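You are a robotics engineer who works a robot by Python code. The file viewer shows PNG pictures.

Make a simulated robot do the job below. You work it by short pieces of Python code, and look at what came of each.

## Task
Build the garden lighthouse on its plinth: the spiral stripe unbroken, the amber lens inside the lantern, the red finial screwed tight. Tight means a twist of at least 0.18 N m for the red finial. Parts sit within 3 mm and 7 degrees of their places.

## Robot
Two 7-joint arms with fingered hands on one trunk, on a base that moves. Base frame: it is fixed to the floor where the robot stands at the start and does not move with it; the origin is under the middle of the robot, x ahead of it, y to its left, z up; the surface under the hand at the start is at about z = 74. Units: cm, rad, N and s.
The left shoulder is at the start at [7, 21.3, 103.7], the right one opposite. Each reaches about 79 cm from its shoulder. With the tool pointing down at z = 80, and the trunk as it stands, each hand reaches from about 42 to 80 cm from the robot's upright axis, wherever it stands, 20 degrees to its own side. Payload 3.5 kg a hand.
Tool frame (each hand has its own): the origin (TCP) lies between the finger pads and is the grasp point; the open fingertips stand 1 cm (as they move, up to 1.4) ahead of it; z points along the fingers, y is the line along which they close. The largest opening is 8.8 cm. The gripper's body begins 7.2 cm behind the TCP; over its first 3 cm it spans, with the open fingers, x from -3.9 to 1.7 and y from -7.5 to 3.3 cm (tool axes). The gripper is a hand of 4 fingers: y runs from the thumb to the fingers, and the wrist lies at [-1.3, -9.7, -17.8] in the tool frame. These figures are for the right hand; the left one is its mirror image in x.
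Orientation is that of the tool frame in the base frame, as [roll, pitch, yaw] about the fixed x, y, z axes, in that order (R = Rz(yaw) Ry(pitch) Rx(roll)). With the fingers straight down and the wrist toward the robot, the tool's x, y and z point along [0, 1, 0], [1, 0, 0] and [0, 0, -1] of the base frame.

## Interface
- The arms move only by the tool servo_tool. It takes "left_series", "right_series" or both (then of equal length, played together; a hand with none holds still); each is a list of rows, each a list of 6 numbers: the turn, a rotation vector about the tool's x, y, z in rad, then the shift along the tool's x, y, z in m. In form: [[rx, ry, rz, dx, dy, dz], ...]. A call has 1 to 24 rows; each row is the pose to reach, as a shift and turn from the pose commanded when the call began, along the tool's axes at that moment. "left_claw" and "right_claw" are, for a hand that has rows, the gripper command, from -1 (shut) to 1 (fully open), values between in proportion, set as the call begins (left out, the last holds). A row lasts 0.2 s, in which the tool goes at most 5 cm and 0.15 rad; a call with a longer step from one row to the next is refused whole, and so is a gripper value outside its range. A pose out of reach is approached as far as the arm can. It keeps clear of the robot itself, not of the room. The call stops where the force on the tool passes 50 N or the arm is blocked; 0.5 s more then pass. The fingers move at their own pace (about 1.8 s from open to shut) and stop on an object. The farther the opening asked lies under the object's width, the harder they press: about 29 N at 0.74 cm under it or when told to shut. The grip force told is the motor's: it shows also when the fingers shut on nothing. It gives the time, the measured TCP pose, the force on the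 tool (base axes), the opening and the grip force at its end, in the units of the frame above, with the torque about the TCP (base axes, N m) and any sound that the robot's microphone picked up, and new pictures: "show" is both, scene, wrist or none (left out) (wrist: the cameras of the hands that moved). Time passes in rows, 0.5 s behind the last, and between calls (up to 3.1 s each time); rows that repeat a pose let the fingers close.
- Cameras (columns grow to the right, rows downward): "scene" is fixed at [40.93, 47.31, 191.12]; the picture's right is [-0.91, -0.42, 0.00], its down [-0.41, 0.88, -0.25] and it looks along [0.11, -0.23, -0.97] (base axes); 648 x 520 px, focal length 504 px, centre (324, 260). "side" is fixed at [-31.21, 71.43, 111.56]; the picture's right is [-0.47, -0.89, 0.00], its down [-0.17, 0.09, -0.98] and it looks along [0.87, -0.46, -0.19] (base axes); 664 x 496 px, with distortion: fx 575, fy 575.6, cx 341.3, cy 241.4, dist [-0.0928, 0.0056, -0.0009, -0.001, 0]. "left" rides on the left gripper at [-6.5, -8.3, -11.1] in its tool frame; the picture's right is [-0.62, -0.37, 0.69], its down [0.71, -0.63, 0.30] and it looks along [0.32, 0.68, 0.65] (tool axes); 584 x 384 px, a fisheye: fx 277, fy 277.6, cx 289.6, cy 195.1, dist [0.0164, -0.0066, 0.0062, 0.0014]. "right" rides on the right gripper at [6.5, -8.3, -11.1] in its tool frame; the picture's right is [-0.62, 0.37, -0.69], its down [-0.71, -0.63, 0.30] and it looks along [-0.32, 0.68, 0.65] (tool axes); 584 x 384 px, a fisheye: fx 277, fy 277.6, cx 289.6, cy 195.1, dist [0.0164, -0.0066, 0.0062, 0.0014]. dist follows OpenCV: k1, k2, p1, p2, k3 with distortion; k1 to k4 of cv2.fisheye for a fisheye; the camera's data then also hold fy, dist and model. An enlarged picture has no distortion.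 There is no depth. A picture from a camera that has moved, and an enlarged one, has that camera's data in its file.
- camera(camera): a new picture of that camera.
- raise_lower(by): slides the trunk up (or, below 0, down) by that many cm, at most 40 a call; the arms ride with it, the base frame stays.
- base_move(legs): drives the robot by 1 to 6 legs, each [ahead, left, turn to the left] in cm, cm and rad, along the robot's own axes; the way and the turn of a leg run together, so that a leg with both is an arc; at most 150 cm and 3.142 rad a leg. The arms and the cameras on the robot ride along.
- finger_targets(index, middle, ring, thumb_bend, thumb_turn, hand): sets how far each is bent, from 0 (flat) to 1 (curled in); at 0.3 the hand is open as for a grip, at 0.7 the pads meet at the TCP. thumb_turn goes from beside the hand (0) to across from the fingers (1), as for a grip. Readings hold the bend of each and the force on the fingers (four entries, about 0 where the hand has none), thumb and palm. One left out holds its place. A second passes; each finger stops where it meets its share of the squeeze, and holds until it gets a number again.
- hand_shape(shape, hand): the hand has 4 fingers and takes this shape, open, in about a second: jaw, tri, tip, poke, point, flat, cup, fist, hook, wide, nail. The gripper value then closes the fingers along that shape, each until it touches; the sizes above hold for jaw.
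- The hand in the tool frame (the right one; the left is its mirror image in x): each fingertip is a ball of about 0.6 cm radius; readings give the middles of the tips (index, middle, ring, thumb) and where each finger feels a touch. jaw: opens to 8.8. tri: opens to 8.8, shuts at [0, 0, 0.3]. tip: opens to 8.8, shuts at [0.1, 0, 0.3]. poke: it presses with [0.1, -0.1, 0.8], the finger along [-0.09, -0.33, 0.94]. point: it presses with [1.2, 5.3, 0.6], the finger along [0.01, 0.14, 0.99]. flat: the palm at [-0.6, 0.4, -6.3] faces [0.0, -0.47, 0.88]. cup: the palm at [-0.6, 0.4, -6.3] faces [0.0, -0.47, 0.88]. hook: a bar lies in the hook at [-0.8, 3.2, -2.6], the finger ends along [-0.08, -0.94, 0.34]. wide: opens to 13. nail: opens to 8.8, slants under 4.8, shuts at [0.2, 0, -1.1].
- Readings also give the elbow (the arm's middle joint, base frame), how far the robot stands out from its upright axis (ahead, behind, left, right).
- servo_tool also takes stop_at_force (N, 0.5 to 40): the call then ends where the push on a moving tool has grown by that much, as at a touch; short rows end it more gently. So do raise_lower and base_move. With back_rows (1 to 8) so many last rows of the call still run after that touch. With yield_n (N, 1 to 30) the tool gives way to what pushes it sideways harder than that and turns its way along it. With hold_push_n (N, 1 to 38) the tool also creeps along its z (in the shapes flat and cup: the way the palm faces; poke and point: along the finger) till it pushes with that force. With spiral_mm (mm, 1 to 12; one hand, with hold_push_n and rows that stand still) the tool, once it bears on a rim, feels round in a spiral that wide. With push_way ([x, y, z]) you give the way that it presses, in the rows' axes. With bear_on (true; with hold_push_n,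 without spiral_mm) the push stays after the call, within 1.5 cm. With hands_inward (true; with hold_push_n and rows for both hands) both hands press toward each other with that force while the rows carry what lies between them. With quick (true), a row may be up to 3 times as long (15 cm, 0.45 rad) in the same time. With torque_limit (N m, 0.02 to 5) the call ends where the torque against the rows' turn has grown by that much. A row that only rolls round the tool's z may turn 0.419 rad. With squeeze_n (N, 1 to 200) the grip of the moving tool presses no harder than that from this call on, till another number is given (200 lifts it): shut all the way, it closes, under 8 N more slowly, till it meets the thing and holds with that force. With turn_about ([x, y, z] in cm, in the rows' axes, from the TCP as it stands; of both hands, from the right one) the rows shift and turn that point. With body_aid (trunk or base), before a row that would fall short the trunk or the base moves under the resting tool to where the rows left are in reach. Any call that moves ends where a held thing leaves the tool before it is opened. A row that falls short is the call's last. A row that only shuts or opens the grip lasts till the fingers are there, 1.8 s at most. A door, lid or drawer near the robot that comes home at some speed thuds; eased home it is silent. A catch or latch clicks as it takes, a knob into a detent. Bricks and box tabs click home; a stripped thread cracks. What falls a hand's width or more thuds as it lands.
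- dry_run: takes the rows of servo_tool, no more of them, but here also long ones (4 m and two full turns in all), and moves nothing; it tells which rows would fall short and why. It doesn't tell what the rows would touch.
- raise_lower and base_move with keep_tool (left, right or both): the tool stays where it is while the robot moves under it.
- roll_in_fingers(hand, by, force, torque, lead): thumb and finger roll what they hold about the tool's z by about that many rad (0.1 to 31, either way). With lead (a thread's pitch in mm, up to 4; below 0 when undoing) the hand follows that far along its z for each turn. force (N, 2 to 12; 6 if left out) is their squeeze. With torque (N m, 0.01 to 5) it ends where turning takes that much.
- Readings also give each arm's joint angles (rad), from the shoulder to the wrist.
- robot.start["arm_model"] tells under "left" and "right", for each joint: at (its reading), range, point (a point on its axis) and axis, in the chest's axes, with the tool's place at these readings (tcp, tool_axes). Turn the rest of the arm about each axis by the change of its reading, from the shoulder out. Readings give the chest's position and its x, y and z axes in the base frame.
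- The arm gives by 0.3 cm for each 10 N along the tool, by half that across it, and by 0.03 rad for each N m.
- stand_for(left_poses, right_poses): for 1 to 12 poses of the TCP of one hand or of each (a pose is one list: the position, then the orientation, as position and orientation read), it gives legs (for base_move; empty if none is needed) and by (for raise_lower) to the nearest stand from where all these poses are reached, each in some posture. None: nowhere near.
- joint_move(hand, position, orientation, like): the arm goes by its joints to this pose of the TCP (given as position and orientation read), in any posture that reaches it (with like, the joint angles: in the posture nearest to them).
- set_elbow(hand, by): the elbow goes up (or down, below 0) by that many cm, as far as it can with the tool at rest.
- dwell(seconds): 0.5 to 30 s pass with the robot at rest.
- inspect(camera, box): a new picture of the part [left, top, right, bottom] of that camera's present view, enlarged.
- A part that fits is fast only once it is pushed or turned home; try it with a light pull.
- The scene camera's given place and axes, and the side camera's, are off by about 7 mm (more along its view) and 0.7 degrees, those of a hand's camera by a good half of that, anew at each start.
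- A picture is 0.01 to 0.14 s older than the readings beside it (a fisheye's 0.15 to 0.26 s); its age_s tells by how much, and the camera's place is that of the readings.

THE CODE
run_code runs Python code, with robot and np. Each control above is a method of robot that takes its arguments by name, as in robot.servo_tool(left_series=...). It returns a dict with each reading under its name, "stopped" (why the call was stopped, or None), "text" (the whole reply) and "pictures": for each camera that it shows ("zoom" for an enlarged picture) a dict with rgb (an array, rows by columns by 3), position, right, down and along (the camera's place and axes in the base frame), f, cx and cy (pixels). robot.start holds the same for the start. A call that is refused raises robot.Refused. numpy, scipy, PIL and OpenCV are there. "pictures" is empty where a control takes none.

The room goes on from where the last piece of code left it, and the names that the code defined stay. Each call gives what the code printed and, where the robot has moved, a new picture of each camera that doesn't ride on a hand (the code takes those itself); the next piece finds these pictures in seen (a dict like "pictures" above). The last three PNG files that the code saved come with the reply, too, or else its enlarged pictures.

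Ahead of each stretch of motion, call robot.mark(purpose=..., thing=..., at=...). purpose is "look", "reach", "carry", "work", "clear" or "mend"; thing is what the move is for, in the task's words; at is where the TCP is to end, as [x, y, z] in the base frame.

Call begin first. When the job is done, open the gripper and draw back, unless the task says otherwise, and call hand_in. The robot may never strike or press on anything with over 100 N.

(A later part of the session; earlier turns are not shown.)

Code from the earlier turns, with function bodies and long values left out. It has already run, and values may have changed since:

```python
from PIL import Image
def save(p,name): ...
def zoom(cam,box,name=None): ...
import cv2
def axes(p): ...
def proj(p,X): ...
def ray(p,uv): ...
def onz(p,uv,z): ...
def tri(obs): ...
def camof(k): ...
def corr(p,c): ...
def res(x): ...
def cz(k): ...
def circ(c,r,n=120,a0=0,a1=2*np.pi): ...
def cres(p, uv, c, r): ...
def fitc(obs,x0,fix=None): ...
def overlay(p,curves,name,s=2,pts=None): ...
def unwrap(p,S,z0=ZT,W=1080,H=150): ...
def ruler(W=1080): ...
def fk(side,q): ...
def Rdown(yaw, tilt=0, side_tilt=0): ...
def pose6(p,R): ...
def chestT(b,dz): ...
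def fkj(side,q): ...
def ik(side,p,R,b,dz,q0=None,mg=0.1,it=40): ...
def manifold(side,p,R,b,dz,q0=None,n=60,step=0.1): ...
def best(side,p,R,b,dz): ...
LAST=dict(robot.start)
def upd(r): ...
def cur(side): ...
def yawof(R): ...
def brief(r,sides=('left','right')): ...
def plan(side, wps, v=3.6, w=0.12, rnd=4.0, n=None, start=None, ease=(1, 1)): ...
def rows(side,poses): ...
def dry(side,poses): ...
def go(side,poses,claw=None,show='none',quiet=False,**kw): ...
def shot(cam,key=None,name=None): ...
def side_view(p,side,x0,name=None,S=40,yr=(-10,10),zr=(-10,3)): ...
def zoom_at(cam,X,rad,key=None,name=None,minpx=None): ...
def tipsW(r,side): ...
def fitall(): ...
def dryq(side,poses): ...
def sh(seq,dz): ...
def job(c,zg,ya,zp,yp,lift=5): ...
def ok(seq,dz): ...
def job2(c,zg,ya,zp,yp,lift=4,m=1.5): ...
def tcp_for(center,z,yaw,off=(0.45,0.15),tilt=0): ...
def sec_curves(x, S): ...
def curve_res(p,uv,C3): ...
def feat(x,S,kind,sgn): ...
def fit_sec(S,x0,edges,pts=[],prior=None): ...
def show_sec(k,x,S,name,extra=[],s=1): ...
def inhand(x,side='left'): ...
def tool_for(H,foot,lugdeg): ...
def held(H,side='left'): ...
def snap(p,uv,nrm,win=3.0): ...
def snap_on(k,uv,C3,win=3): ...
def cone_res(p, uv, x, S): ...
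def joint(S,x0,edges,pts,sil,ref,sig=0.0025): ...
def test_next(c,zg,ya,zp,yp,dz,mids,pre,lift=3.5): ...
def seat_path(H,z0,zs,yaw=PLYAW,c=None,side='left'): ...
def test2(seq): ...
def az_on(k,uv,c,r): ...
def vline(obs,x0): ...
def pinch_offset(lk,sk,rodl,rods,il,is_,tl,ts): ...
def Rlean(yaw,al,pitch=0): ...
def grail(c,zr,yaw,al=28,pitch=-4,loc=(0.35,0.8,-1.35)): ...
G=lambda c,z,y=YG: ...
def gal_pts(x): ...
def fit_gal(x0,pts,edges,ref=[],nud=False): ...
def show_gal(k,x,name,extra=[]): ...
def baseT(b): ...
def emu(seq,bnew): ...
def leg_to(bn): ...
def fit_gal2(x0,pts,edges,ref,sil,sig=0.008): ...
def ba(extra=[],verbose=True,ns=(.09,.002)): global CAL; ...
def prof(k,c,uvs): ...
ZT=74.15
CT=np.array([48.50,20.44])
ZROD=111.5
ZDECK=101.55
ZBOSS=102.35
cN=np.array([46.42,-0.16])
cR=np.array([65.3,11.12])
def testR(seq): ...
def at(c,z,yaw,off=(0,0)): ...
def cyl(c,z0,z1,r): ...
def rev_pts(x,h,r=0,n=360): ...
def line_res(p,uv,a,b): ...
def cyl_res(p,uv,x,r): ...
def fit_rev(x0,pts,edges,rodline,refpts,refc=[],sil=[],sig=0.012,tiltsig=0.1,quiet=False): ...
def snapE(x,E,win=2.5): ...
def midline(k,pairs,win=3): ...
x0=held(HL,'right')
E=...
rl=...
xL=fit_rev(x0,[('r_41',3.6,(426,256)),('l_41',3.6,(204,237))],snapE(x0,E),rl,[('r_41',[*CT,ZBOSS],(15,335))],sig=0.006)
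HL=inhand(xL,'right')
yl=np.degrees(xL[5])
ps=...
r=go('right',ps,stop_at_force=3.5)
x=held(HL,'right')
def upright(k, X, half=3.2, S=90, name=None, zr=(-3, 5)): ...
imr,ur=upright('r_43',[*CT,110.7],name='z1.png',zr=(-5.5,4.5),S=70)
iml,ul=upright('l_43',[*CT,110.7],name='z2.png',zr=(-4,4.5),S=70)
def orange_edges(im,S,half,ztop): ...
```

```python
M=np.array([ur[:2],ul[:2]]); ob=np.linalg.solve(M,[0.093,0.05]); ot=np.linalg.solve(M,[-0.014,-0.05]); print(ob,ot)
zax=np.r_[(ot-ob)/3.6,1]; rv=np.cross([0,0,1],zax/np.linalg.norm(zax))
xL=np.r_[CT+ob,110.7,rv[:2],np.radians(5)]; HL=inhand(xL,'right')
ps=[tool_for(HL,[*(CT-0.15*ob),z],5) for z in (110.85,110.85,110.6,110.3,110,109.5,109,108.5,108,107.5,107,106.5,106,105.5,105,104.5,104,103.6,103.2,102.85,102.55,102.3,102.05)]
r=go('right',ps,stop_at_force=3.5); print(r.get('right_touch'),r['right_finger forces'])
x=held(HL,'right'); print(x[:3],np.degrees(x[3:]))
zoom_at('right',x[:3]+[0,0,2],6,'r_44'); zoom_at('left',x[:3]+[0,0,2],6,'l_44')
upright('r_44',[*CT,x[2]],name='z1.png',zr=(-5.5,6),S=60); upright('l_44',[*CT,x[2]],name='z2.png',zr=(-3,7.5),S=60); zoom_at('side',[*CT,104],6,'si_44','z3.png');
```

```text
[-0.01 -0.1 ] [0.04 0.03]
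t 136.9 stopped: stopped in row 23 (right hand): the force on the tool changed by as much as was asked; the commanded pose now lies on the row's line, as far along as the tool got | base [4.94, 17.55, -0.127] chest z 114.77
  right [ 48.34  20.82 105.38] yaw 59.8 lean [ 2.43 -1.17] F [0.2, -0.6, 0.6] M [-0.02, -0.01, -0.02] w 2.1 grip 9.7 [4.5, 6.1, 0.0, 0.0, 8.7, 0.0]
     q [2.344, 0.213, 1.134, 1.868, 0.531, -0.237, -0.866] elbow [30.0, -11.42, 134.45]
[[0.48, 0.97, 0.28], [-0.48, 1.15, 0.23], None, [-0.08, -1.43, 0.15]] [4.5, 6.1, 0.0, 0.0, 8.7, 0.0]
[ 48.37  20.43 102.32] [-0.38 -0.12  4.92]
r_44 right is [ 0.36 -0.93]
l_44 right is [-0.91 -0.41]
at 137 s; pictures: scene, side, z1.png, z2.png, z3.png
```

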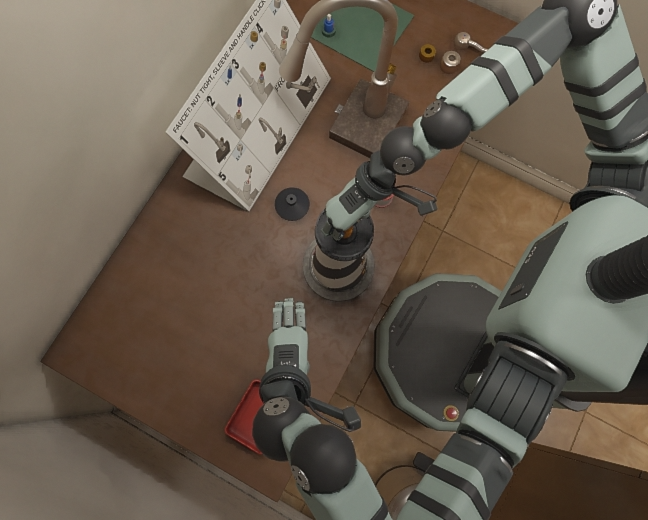

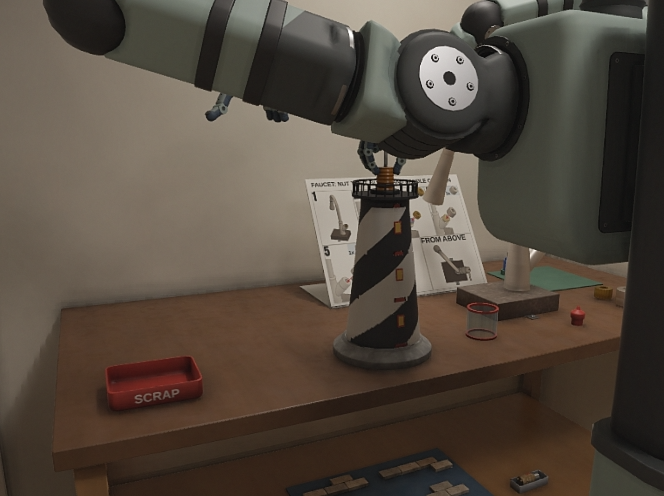

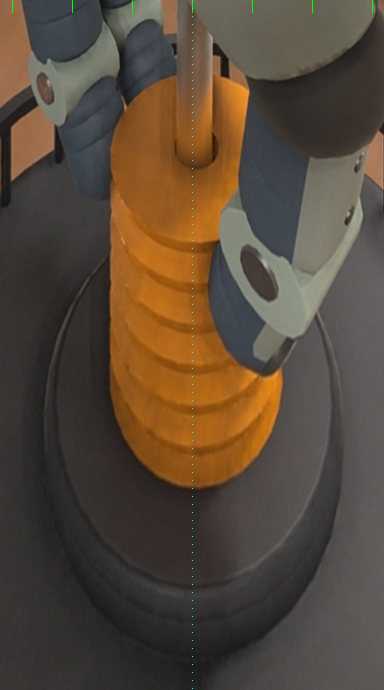

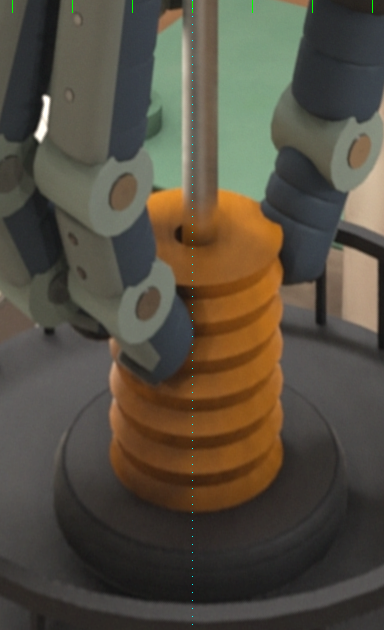

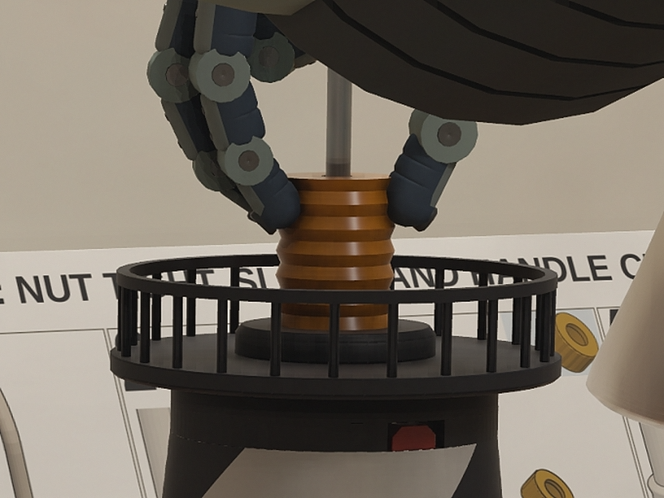

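```python
robot.mark(purpose='clear',thing='amber lens',at=[48.4,20.7,113.8])
r=upd(robot.servo_tool(right_series=[[0]*6],right_claw=0.2)); brief(r,('right',))
P,R=cur('right'); YN=60
ps=plan('right',[(P+[0,0,9.0],Rdown(60)),at([47,9],114,YN),at(cN+[0,0.5],96,YN),at(cN,81.8,YN)],v=3.9,rnd=2.2)
print(len(ps),np.array([p for p,_ in ps])[:9]); t=dryq('right',ps+[at(cN,78.8,YN)]); print(t); assert t.startswith('every')
robot.mark(purpose='reach',thing='lantern',at=[46.4,-0.2,79.0])
r=go('right',ps,claw=1); print(r['right_fingertips'])
zoom_at('right',[*cN,79],6,'r_45'); overlay(cz('r_45'),cyl(cN,ZT,79.66,2.87),'z1.png',s=1,pts=tipsW(LAST,'right'))
zoom_at('side',[*cN,80],7,'si_45'); overlay(cz('si_45'),cyl(cN,ZT,79.66,2.87),'z2.png',s=1,pts=tipsW(LAST,'right'))
zoom_at('left',[*CT,106],7,'l_45'); overlay(cz('l_45'),cyl(CT,ZBOSS,ZBOSS+3.6,1.46),'z3.png',s=1,pts=[[*CT,ZROD]])
```

```text
t 138.5 stopped: None | base [4.94, 17.55, -0.127] chest z 114.78
  right [ 48.44  20.76 105.28] yaw 59.8 lean [ 2.43 -1.17] F [-0.1, 0.2, 0.4] M [-0.01, -0.03, 0.01] w 5.22 grip 0.1 [0.0, 0.0, 0.1, 0.1, 0.0, 0.0]
     q [2.344, 0.213, 1.134, 1.871, 0.531, -0.234, -0.864] elbow [30.0, -11.42, 134.45]
17 [[ 48.44  20.76 106.41]
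 [ 48.44  20.76 109.33]
 [ 48.43  20.68 112.87]
 [ 48.16  18.48 114.23]
 [ 47.72  14.89 114.14]
 [ 47.28  11.29 114.05]
 [ 46.97   8.48 112.75]
 [ 46.86   6.86 109.56]
 [ 46.75   5.29 106.29]]
every row is in reach
t 142.3 stopped: None | base [4.94, 17.55, -0.127] chest z 114.8
  right [46.04 -0.12 81.71] yaw 59.9 lean [-0.02  0.31] F [0.2, 0.9, 0.8] M [0.04, 0.01, 0.01] w 8.26 grip 0.0 [0.1, 0.0, 0.0, 0.0, 0.0, 0.0]
     q [1.881, 0.754, 0.693, 1.997, 0.227, 0.003, -1.639] elbow [28.72, -26.17, 119.3]
[[0.69, 4.78, 0.27], [-0.7, 4.87, 0.43], [-2.04, -0.65, -4.74], [0.03, -4.91, 0.08]]
at 142 s; pictures: scene, side, z1.png, z2.png, z3.png
```

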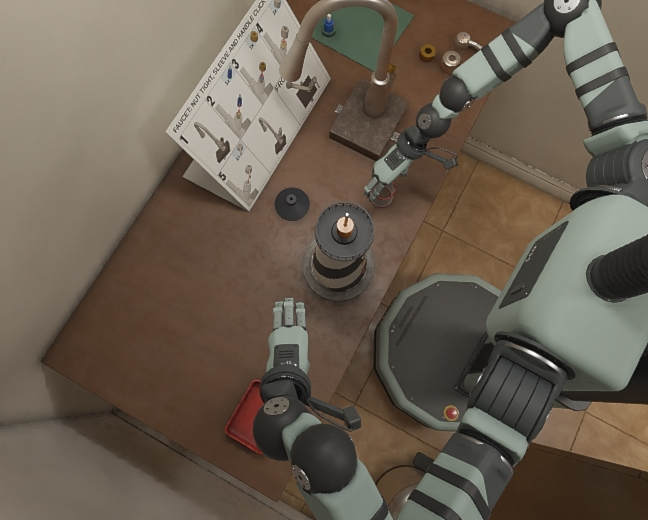

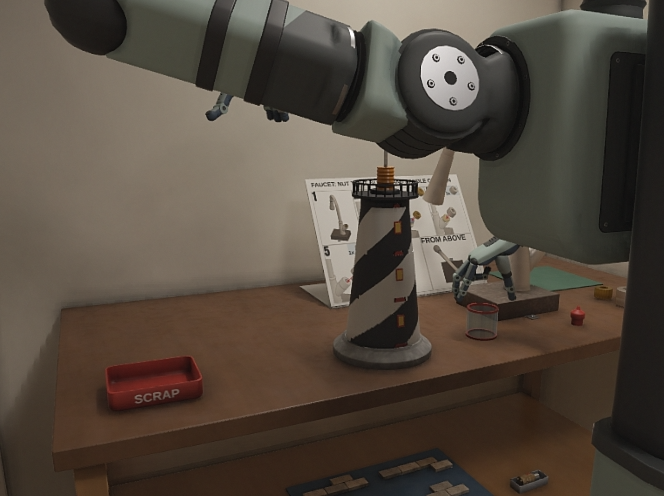

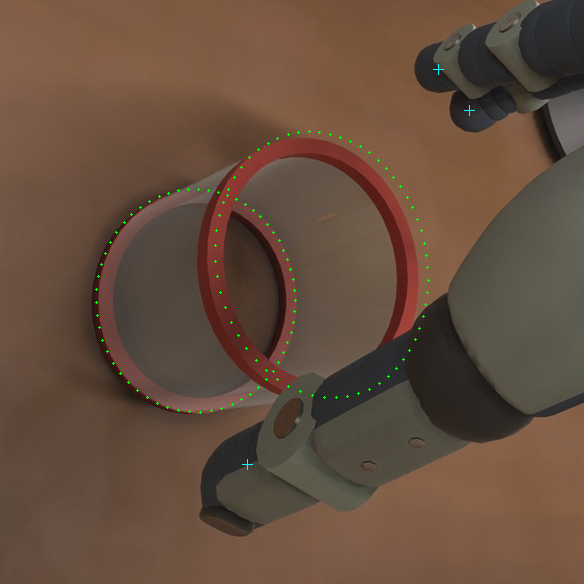

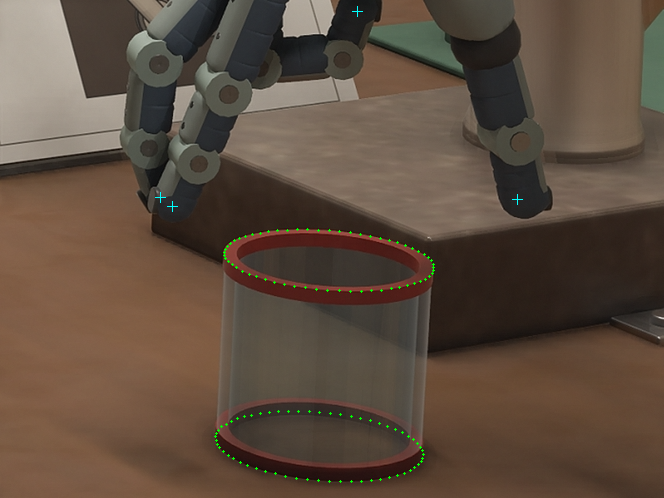

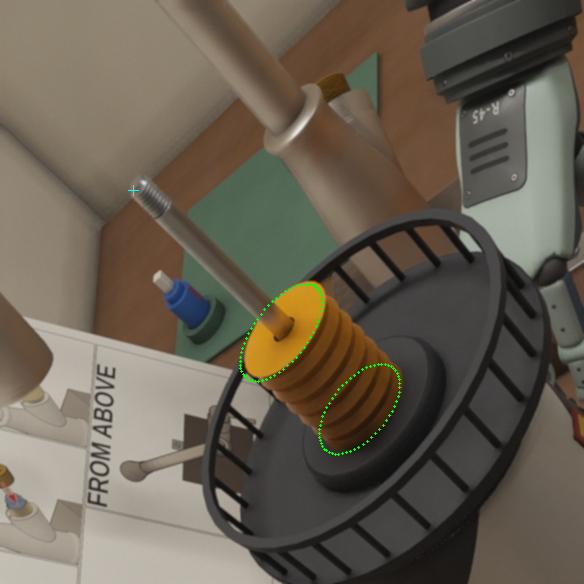

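```python
P,R=cur('right')
r=go('right',plan('right',[(P+np.array([0.1,0.05,-2.85]),R)],n=3),claw=0.8)
r=upd(robot.servo_tool(right_series=[[0]*6]*3,right_claw=-1,squeeze_n=8)); brief(r,('right',)); print(r.get('right_touch'),r['right_fingertips'],r.get('right_mean force'))
zoom_at('right',[*cN,78],6,'r_46'); overlay(cz('r_46'),cyl(cN,ZT,79.66,2.87),'z1.png',s=1,pts=tipsW(LAST,'right'))
zoom_at('side',[*cN,79],7,'si_46'); overlay(cz('si_46'),cyl(cN,ZT,79.66,2.87),'z2.png',s=1,pts=tipsW(LAST,'right'))
```

```text
t 143.3 stopped: None | base [4.94, 17.55, -0.127] chest z 114.58
  right [46.39 -0.18 78.77] yaw 59.9 lean [0.01 0.36] F [-0.7, -0.2, -0.8] M [-0.01, 0.0, -0.03] w 7.83 grip 0.0 [0.1, 0.0, 0.1, 0.0, 0.0, 0.0]
     q [1.791, 0.731, 0.7, 1.934, 0.187, 0.016, -1.681] elbow [29.4, -25.65, 117.35]
t 145.6 stopped: None | base [4.94, 17.55, -0.127] chest z 114.58
  right [46.4  -0.18 78.78] yaw 59.9 lean [0.01 0.36] F [0.4, 0.1, 0.5] M [-0.01, 0.02, -0.02] w 5.11 grip 7.9 [3.6, 3.9, 0.1, 0.1, 7.5, 0.1]
     q [1.791, 0.731, 0.7, 1.934, 0.188, 0.016, -1.681] elbow [29.4, -25.65, 117.35]
[[0.65, 2.77, 0.44], [-0.57, 2.88, 0.31], None, [0.0, -2.73, 0.15]] [[0.68, 3.21, 0.41], [-0.66, 3.19, 0.35], [-2.09, -0.61, -5.17], [0.03, -3.14, 0.19]] [-0.01, -0.07, 0.02]
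at 146 s; pictures: scene, side, z1.png, z2.png
```

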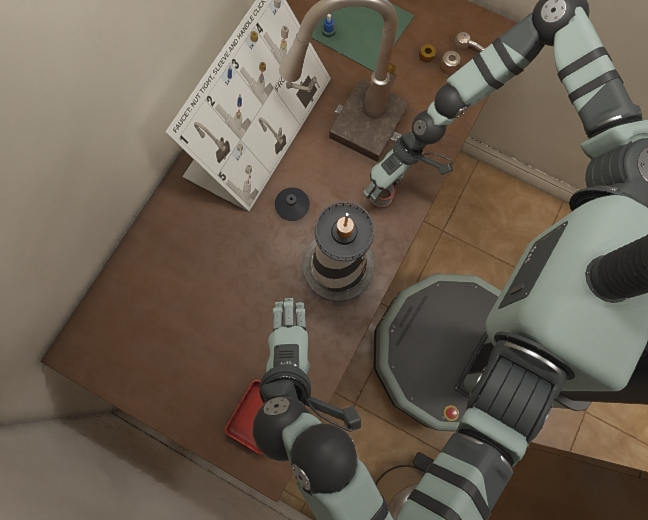

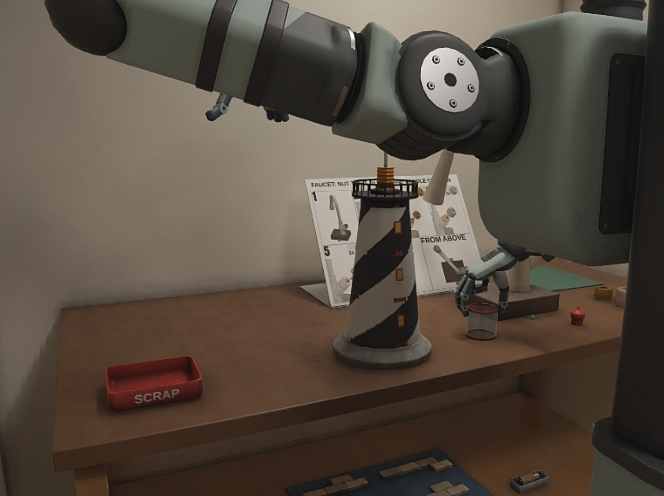

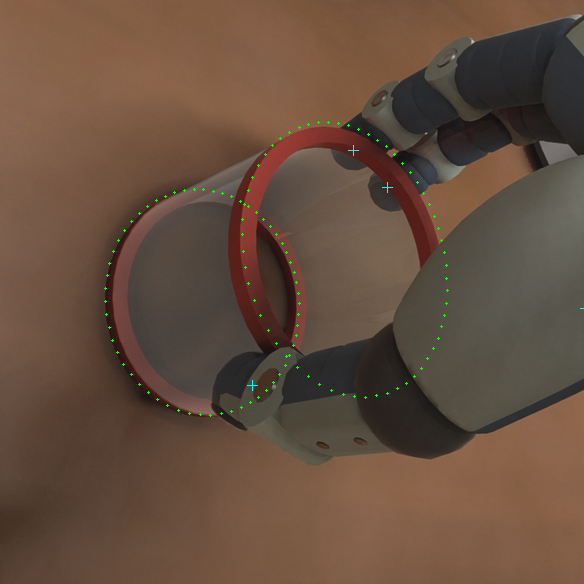

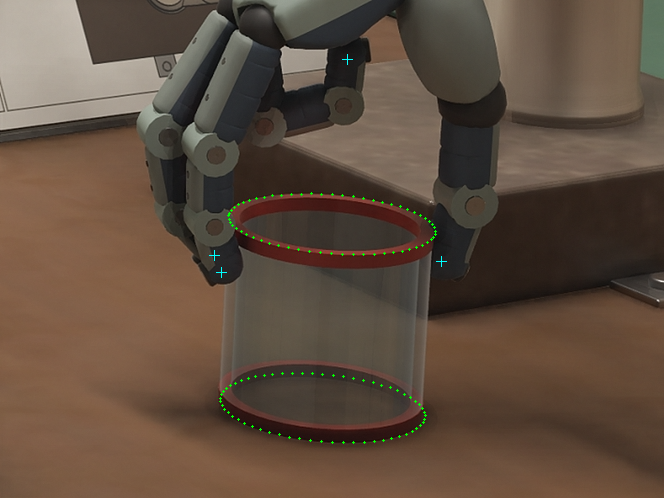

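```python
HN=inhand(np.array([cN[0],cN[1],ZT,0,0,0]),'right')
P,R=cur('right')
ps=plan('right',[(P+[0,0,6],R),tool_for(HN,[46.8,5.5,106],0),tool_for(HN,[47.6,12.5,114.3],0),tool_for(HN,[*CT,114.2],0),tool_for(HN,[*CT,106.6],0)],v=3.5,rnd=2.6)
t=dryq('right',ps+[tool_for(HN,[*CT,ZDECK],0)]); print(len(ps),t); print(np.array([p+R_@HN[0] for p,R_ in ps])[-11:]); assert t.startswith('every')
robot.mark(purpose='carry',thing='lantern',at=[48.5,20.4,106.2])
r=go('right',ps); print(r.get('right_touch'))
zoom_at('right',[*CT,106],7,'r_47','z1.png'); zoom_at('left',[*CT,107],7,'l_47','z2.png'); zoom_at('side',[*CT,105],6,'si_47','z3.png');
```

```text
19 every row is in reach
[[ 46.73   4.51 101.48]
 [ 46.79   5.32 104.79]
 [ 46.96   6.94 107.69]
 [ 47.22   9.14 110.31]
 [ 47.47  11.36 112.88]
 [ 47.79  14.15 114.21]
 [ 48.17  17.52 114.24]
 [ 48.45  20.01 113.29]
 [ 48.5   20.44 110.28]
 [ 48.5   20.44 107.59]
 [ 48.5   20.44 106.6 ]]
t 149.8 stopped: None | base [4.94, 17.55, -0.127] chest z 114.58
  right [ 48.66  20.53 111.35] yaw 59.9 lean [-0.02  0.31] F [-0.2, 0.3, -0.9] M [-0.01, 0.0, -0.01] w 5.1 grip 7.9 [3.5, 3.9, 0.0, 0.1, 7.4, 0.0]
     q [2.431, 0.234, 1.166, 1.759, 0.541, -0.447, -0.841] elbow [28.03, -11.28, 136.18]
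[[0.66, 2.79, 0.38], [-0.58, 2.9, 0.2], None, [0.07, -2.64, 0.2]]
at 150 s; pictures: scene, side, z1.png, z2.png, z3.png
```

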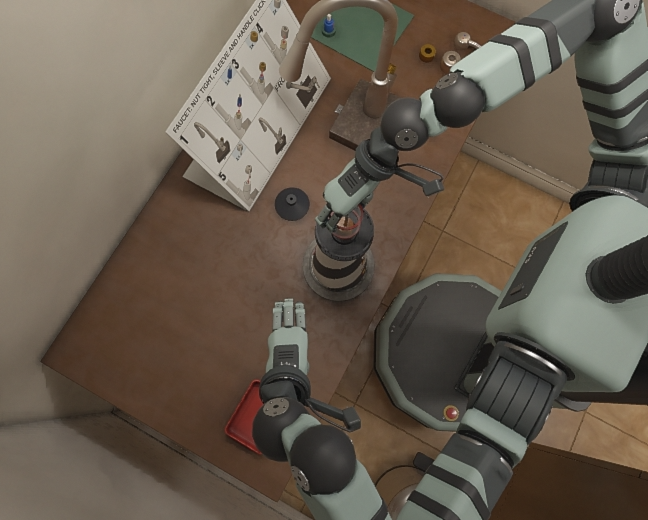

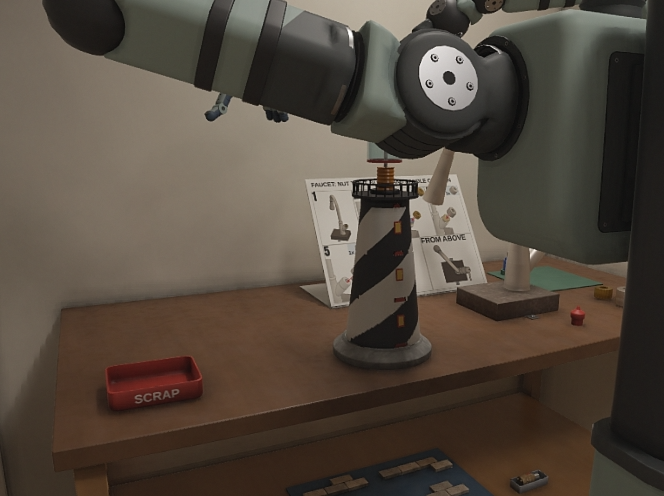

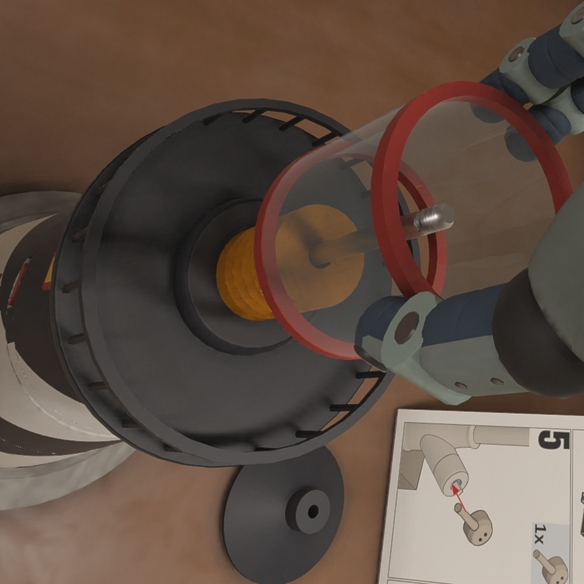

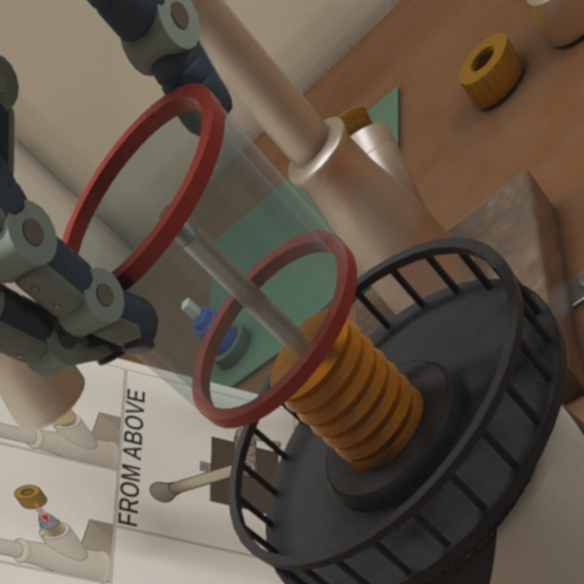

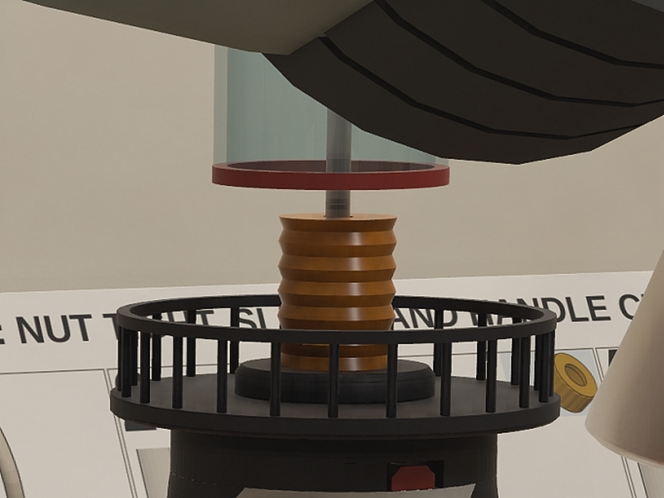

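```python
x0=held(HN,'right')
E=[('r_47',(2.87,0),[(255,250),(264,198),(275,313),(330,357)]),('r_47',(2.87,5.5),[(465,81),(530,112),(565,172)]),('r_47',(2.5,5.5),[(470,97),(520,130),(398,195),(415,125),(410,255)]),
   ('l_47',(2.87,0),[(357,280),(330,350),(225,428),(280,405)]),('l_47',(2.87,5.5),[(190,84),(130,130),(75,212)]),('si_47',(2.87,0),[(330,189),(250,188),(410,188),(212.5,182),(449.5,182)])]
rl=[midline('l_47',[((226,255),(211,271)),((296,326),(281,342))]),midline('si_47',[((326,202),(351,202)),((327,140),(352,140))]),('r_47',np.array([(318,255.),(400,228)]))]
xN=fit_rev(x0,[],snapE(x0,E),rl,[('r_47',[*CT,ZROD],(447,214)),('l_47',[*CT,ZROD],(166,215)),('si_47',[*CT,ZBOSS+3.6],(338.5,216))],sil=[('si_47',2.8,[(215,60),(214,150)])])
print(x0[:3])
```

```text
foot [ 48.89  20.44 106.87] off [ 0.39 -0.  ] tilt [-0.49 -1.1 ] rms 2.86 nudge {'l_47': [-0.29, -0.01], 'r_47': [-0.07, 0.76], 'si_47': [0.12, -0.02]}
[ 2.   0.3  3.6  4.4  0.3  0.3  1.1 -0.5 11.3  0.2 -0.2 -0.1 -0.4  0.7  1.6  1.3 -2.6 -0.1  5.2 -0.  -0.6 -0.1 -1.1 -0.8  0.6  0.4  4.7 -0.1  0.2 -0.1 -1.3
  2.3  9.  -1.9 -2.7 -5.2 -1.4  3.9 -0.4 -0.  -0.1  1.1  0.2 -0.  -0.1 -0.2]
[ 48.68  20.55 106.72]
at 150 s; pictures: none, as the robot has not moved
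```

```python
_,ur=upright('r_47',[*CT,106.8],name='z1.png',zr=(-8,9),S=45,half=4); _,ul=upright('l_47',[*CT,106.8],name='z2.png',zr=(-6,7),S=55,half=4)
```

```text
r_47 right is [ 0.41 -0.91]
l_47 right is [-0.91 -0.41]
at 150 s; pictures: z1.png, z2.png
```

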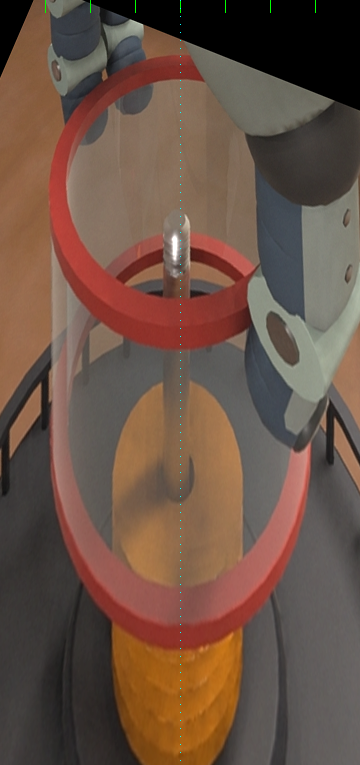

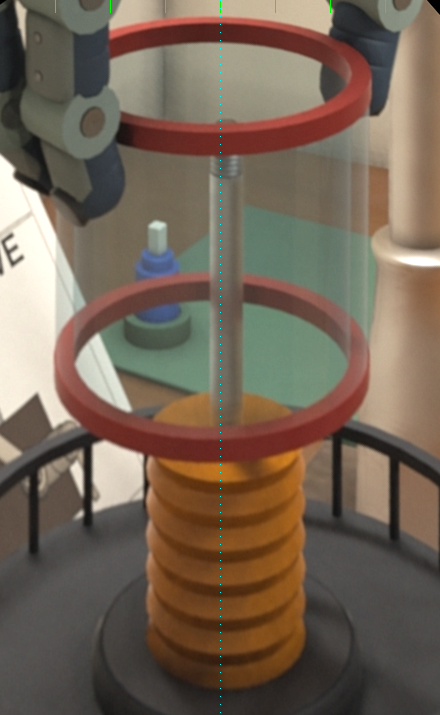

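```python
xN=np.r_[CT+[0.31,0.02],106.83,np.radians([-0.2,-0.5]),0]; HN=inhand(xN,'right')
ps=plan('right',[tool_for(HN,[*CT,106.2],0),tool_for(HN,[*CT,103.2],0)],n=4,rnd=0.5)
r=go('right',ps,quiet=True)
ps=[tool_for(HN,[*CT,z],0) for z in (102.9,102.6,102.3,102.0,101.75,101.5,101.25,101.05)]
P,R=cur('right'); d=P-tool_for(HN,[*CT,103.2],0)[0]; print('reading minus aim',d)
r=go('right',[(p+d,R) for p,_ in ps],stop_at_force=4); print(r.get('right_touch'))
x=held(HN,'right'); print(x[:3]-d,np.degrees(x[3:]))
zoom_at('right',[*CT,104],7,'r_48','z1.png'); zoom_at('left',[*CT,105],7,'l_48','z2.png'); zoom_at('side',[*CT,104],6,'si_48','z3.png');
```

```text
reading minus aim [-0.12 -0.05 -0.08]
t 152.9 stopped: stopped in row 8 (right hand): the force on the tool changed by as much as was asked; the commanded pose now lies on the row's line, as far along as the tool got | base [4.94, 17.55, -0.127] chest z 114.59
  right [ 48.29  20.4  106.24] yaw 59.9 lean [-0.77  0.62] F [-0.1, 0.2, 1.2] M [0.03, 0.01, 0.01] w 5.09 grip 8.2 [3.5, 4.4, 0.0, 0.0, 7.4, 0.0]
     q [2.337, 0.236, 1.141, 1.838, 0.52, -0.309, -0.857] elbow [29.95, -11.46, 134.29]
[[0.56, 2.83, 0.43], [-0.52, 2.85, 0.24], None, [-0.03, -2.69, 0.17]]
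[ 48.5   20.41 101.8 ] [0.1  0.25 0.  ]
at 153 s; pictures: scene, side, z1.png, z2.png, z3.png
```

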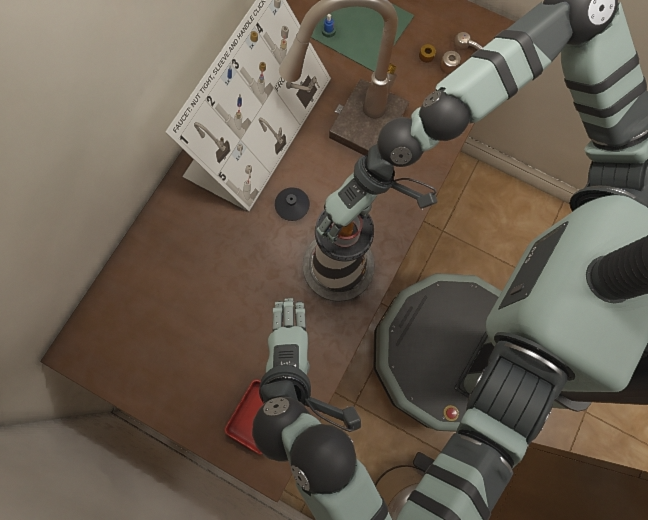

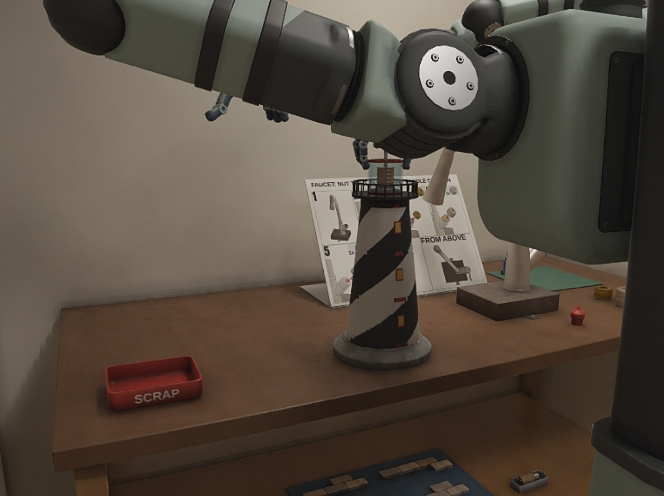

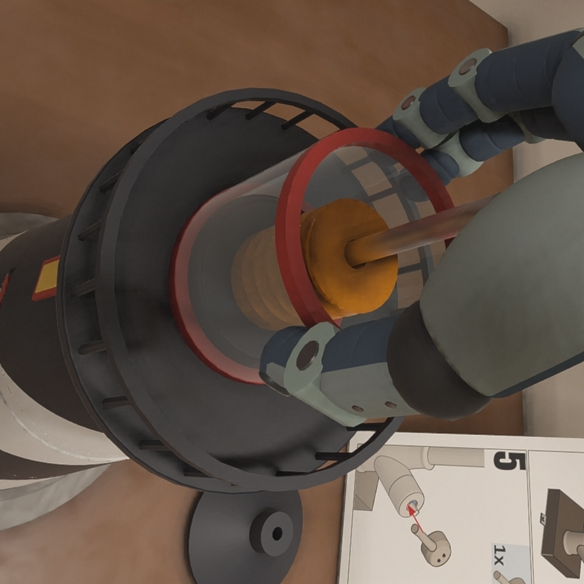

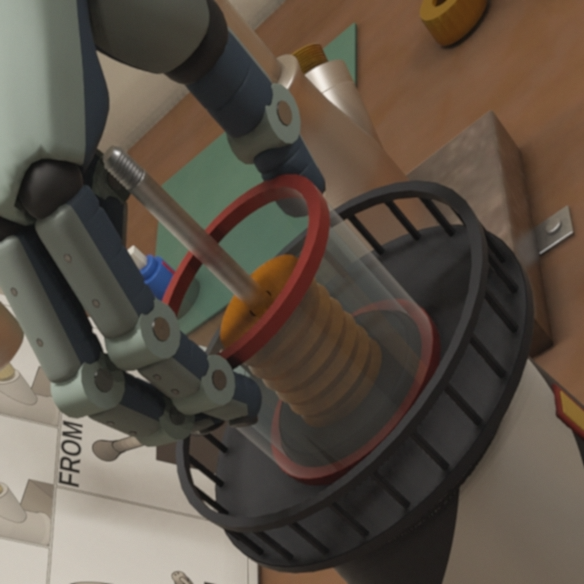

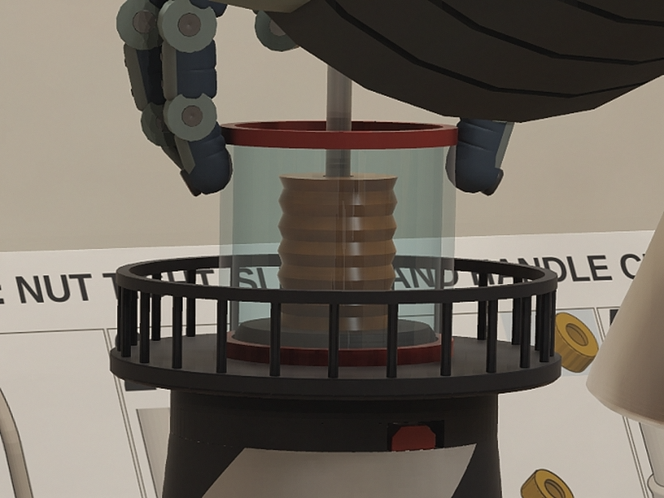

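```python
robot.mark(purpose='clear',thing='lantern',at=[48.4,20.4,114])
r=upd(robot.servo_tool(right_series=[[0]*6],right_claw=0.85)); brief(r,('right',))
P,R=cur('right'); YF=60
ps=plan('right',[(P+[0,0,8.3],Rdown(60)),at([59,13],113.5,YF),at(cR+[-0.3,0],97,YF),at(cR,80.8,YF)],v=3.9,rnd=2.2)
print(len(ps),np.array([p for p,_ in ps])[:9]); t=dryq('right',ps+[at(cR,77.8,YF)]); print(t); assert t.startswith('every')
robot.mark(purpose='reach',thing='roof',at=[65.3,11.1,78.0])
r=go('right',ps); print(r['right_fingertips'])
RC=[circ([*cR,78.36],1.19,60),circ([*cR,74.95],4.3,90)]
zoom_at('right',[*cR,78],6,'r_49'); overlay(cz('r_49'),RC,'z1.png',s=1,pts=tipsW(LAST,'right'))
zoom_at('left',[*cR,79],7,'l_49'); overlay(cz('l_49'),RC,'z2.png',s=1,pts=tipsW(LAST,'right'))
zoom_at('side',[*CT,104],6,'si_49','z3.png');
```

```text
t 154.4 stopped: None | base [4.94, 17.55, -0.127] chest z 114.59
  right [ 48.28  20.4  106.2 ] yaw 59.9 lean [-0.83  0.52] F [-0.3, 0.6, 0.3] M [0.0, 0.01, -0.01] w 8.03 grip 0.1 [0.1, 0.0, 0.0, 0.1, 0.0, 0.0]
     q [2.335, 0.236, 1.141, 1.838, 0.52, -0.309, -0.857] elbow [29.95, -11.46, 134.29]
17 [[ 48.28  20.4  107.33]
 [ 48.28  20.4  110.26]
 [ 48.51  20.24 113.59]
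 [ 50.77  18.68 114.27]
 [ 53.75  16.62 113.99]
 [ 56.73  14.57 113.71]
 [ 59.2   13.   112.52]
 [ 60.53  12.52 109.29]
 [ 61.77  12.13 105.89]]
every row is in reach
t 158.2 stopped: None | base [4.94, 17.55, -0.127] chest z 114.99
  right [65.34 11.15 80.85] yaw 60.1 lean [ 0.39 -0.12] F [0.3, -0.2, -0.4] M [0.03, -0.03, 0.02] w 8.03 grip 0.0 [0.0, 0.0, 0.0, 0.0, 0.0, 0.0]
     q [1.628, 0.056, 0.752, 0.939, 0.155, -0.466, -1.363] elbow [38.32, -8.26, 114.3]
[[0.8, 4.57, 0.38], [-0.71, 4.53, 0.35], [-2.02, -0.6, -4.66], [0.0, -4.65, 0.18]]
at 158 s; pictures: scene, side, z1.png, z2.png, z3.png
```

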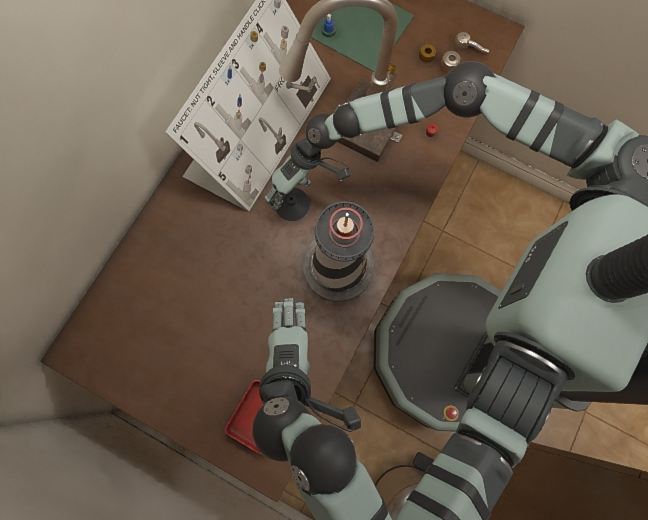

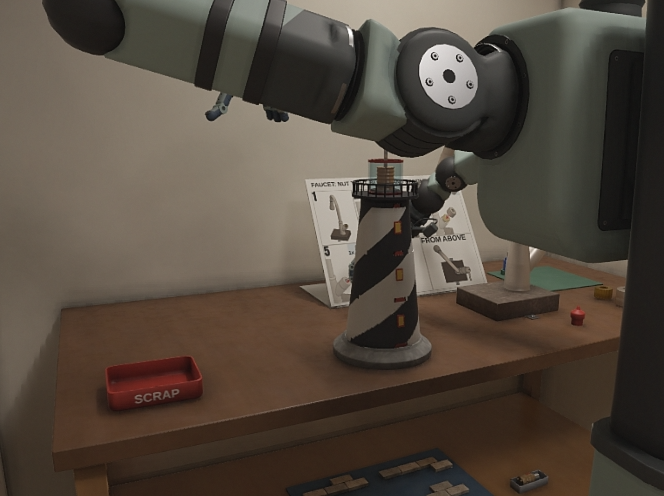

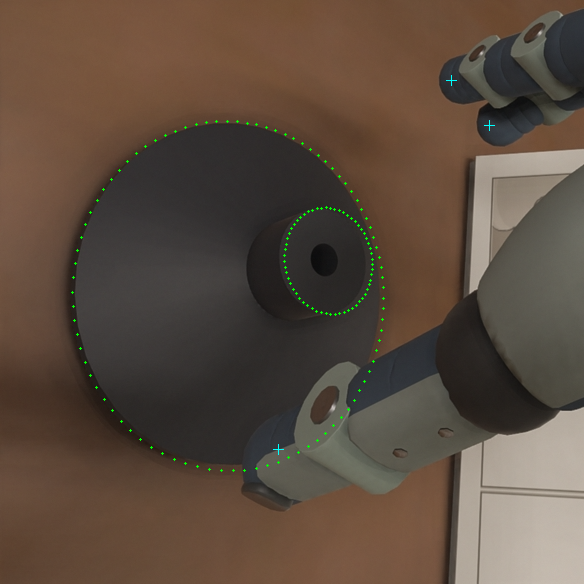

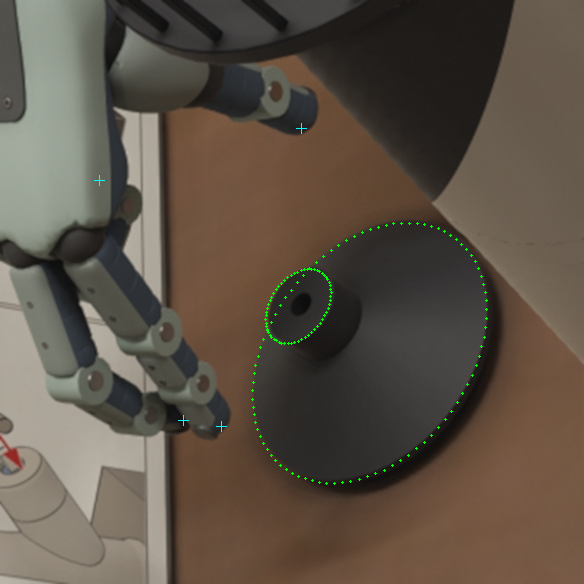

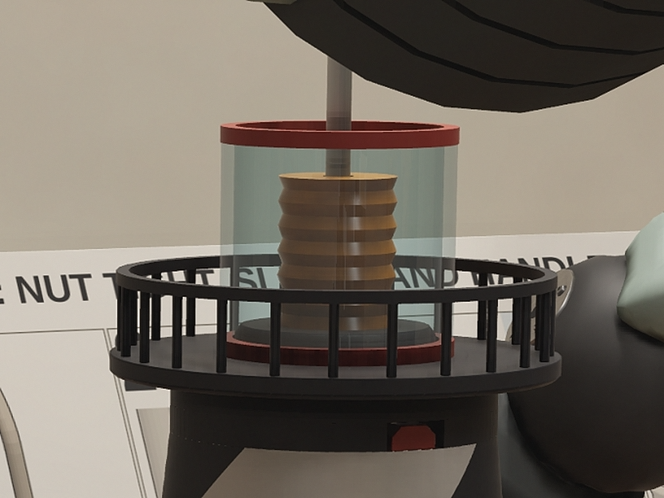

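```python
P,R=cur('right')
r=go('right',plan('right',[(P+np.array([-0.08,-0.02,-2.85]),R)],n=4),claw=0.0)
r=upd(robot.servo_tool(right_series=[[0]*6]*3,right_claw=-1,squeeze_n=9)); brief(r,('right',)); print(r.get('right_touch'),r['right_fingertips'],r.get('right_mean force'))
zoom_at('right',[*cR,77],6,'r_50'); overlay(cz('r_50'),RC,'z1.png',s=1,pts=tipsW(LAST,'right'))
zoom_at('left',[*cR,78],7,'l_50'); overlay(cz('l_50'),RC,'z2.png',s=1,pts=tipsW(LAST,'right'))
```

```text
t 159.5 stopped: None | base [4.94, 17.55, -0.127] chest z 114.99
  right [65.32 11.16 78.05] yaw 60.0 lean [ 0.32 -0.01] F [-0.1, 0.1, -0.5] M [0.0, -0.04, 0.03] w 4.42 grip 0.0 [0.0, 0.0, 0.1, 0.0, 0.1, 0.1]
     q [1.552, 0.03, 0.733, 0.859, 0.124, -0.468, -1.375] elbow [38.23, -7.38, 112.36]
t 161.6 stopped: None | base [4.94, 17.55, -0.127] chest z 114.99
  right [65.28 11.16 78.09] yaw 60.0 lean [ 0.32 -0.01] F [-0.1, -0.4, 1.1] M [0.0, 0.0, -0.03] w 1.43 grip 6.1 [2.1, 4.4, 0.0, 0.0, 6.2, 0.0]
     q [1.553, 0.031, 0.733, 0.864, 0.124, -0.466, -1.375] elbow [38.44, -7.71, 112.13]
[[0.42, 0.94, 0.27], [-0.64, 0.93, 0.41], None, [-0.19, -1.3, 0.26]] [[0.67, 1.22, 0.19], [-0.72, 1.31, 0.43], [-2.1, -0.64, -5.04], [0.12, -1.56, 0.35]] [-0.19, 0.18, 0.16]
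at 162 s; pictures: scene, side, z1.png, z2.png
```

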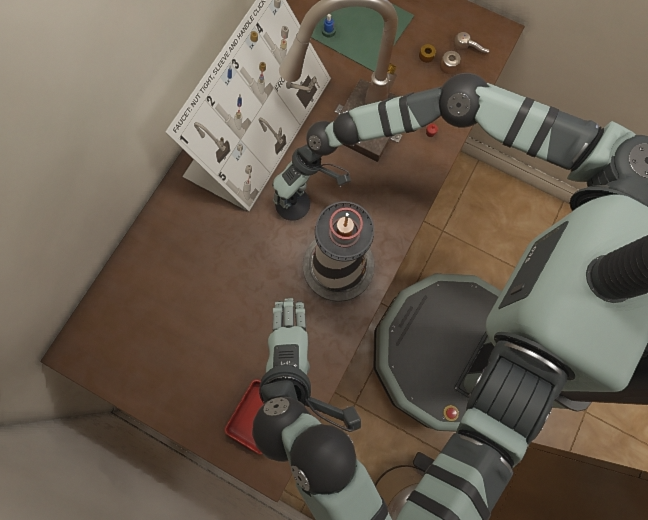

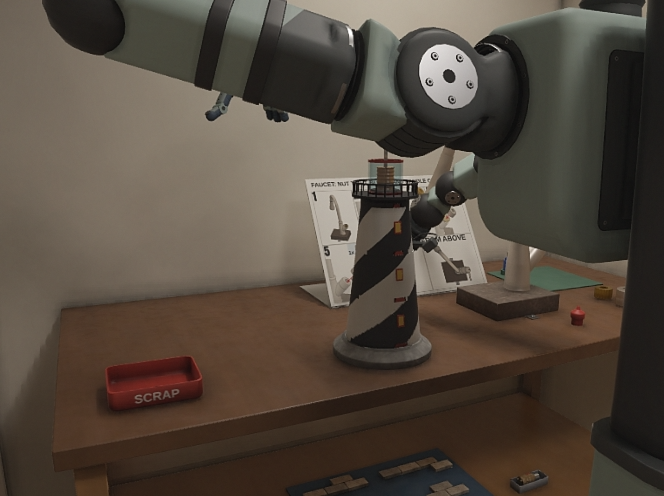

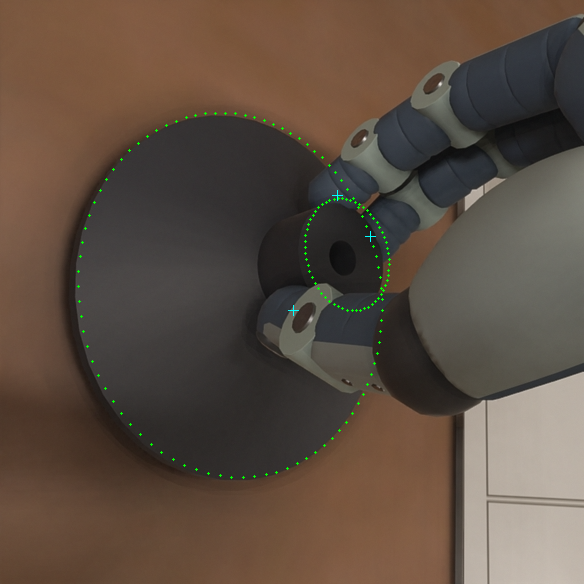

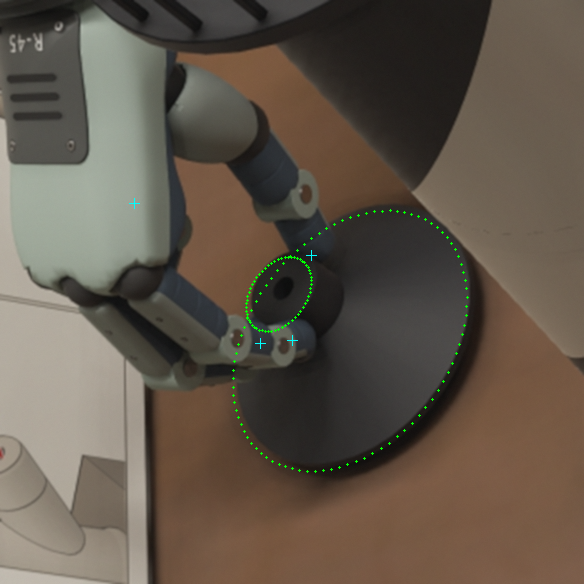

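```python
HR=inhand(np.array([cR[0],cR[1],ZT,0,0,0]),'right')
P,R=cur('right')
robot.mark(purpose='carry',thing='roof',at=[48.5,20.4,110.5])
r=go('right',[(P+[0,0,z],R) for z in (0.3,0.8,1.4,1.8)]); print(r.get('right_touch'),r['right_fingertips'])
f=r['right_finger forces']
if min(f[0],f[1])>1.2 and f[4]>4.5 and r['right_gripper_width']>1.2:
    ps=plan('right',[tool_for(HR,[64.5,11.3,95],0),tool_for(HR,[60,14,113.5],0),tool_for(HR,[50.5,19.2,114.2],0),tool_for(HR,[*CT,112.4],0)],v=3.5,rnd=3)
    t=dryq('right',ps+[tool_for(HR,[*CT,106.3],0)]); print(len(ps),t); print(np.array([p+R_@HR[0] for p,R_ in ps])[-10:]); assert t.startswith('every')
    r=go('right',ps); print(r.get('right_touch'))
    zoom_at('right',[*CT,112],7,'r_51','z1.png'); zoom_at('left',[*CT,112],6.5,'l_51','z2.png'); zoom_at('scene',[*CT,113],7,'sc_51','z3.png');
```

```text
t 162.8 stopped: None | base [4.94, 17.55, -0.127] chest z 115.04
  right [65.37 11.33 79.9 ] yaw 60.0 lean [ 0.32 -0.01] F [0.2, -0.4, -0.3] M [0.03, 0.01, 0.02] w 1.44 grip 5.8 [2.1, 4.8, 0.0, 0.0, 6.1, 0.1]
     q [1.581, 0.063, 0.819, 0.911, 0.216, -0.452, -1.436] elbow [38.32, -8.24, 113.22]
[[0.48, 0.89, 0.45], [-0.59, 0.89, 0.32], None, [-0.14, -1.36, 0.37]] [[0.71, 1.29, 0.32], [-0.68, 1.37, 0.28], [-2.11, -0.39, -5.46], [-0.04, -1.67, 0.42]]
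17 every row is in reach
[[ 63.25  12.05 100.14]
 [ 62.45  12.53 103.44]
 [ 61.64  13.01 106.74]
 [ 60.84  13.5  110.04]
 [ 59.61  14.2  112.74]
 [ 57.14  15.56 113.71]
 [ 54.14  17.21 113.93]
 [ 51.23  18.82 113.86]
 [ 49.19  20.02 112.94]
 [ 48.5   20.44 112.4 ]]
t 166.7 stopped: None | base [4.94, 17.55, -0.127] chest z 114.78
  right [ 48.42  20.61 116.22] yaw 60.0 lean [ 0.32 -0.01] F [0.9, -0.3, -1.1] M [0.02, -0.01, 0.01] w 1.74 grip 6.2 [1.4, 4.9, 0.1, 0.1, 5.8, 0.1]
     q [2.501, 0.225, 1.213, 1.665, 0.599, -0.578, -0.848] elbow [26.46, -10.75, 137.78]
[[0.48, 0.85, 0.38], [-0.56, 1.01, 0.31], None, [-0.14, -1.33, 0.24]]
at 167 s; pictures: scene, side, z1.png, z2.png, z3.png
```

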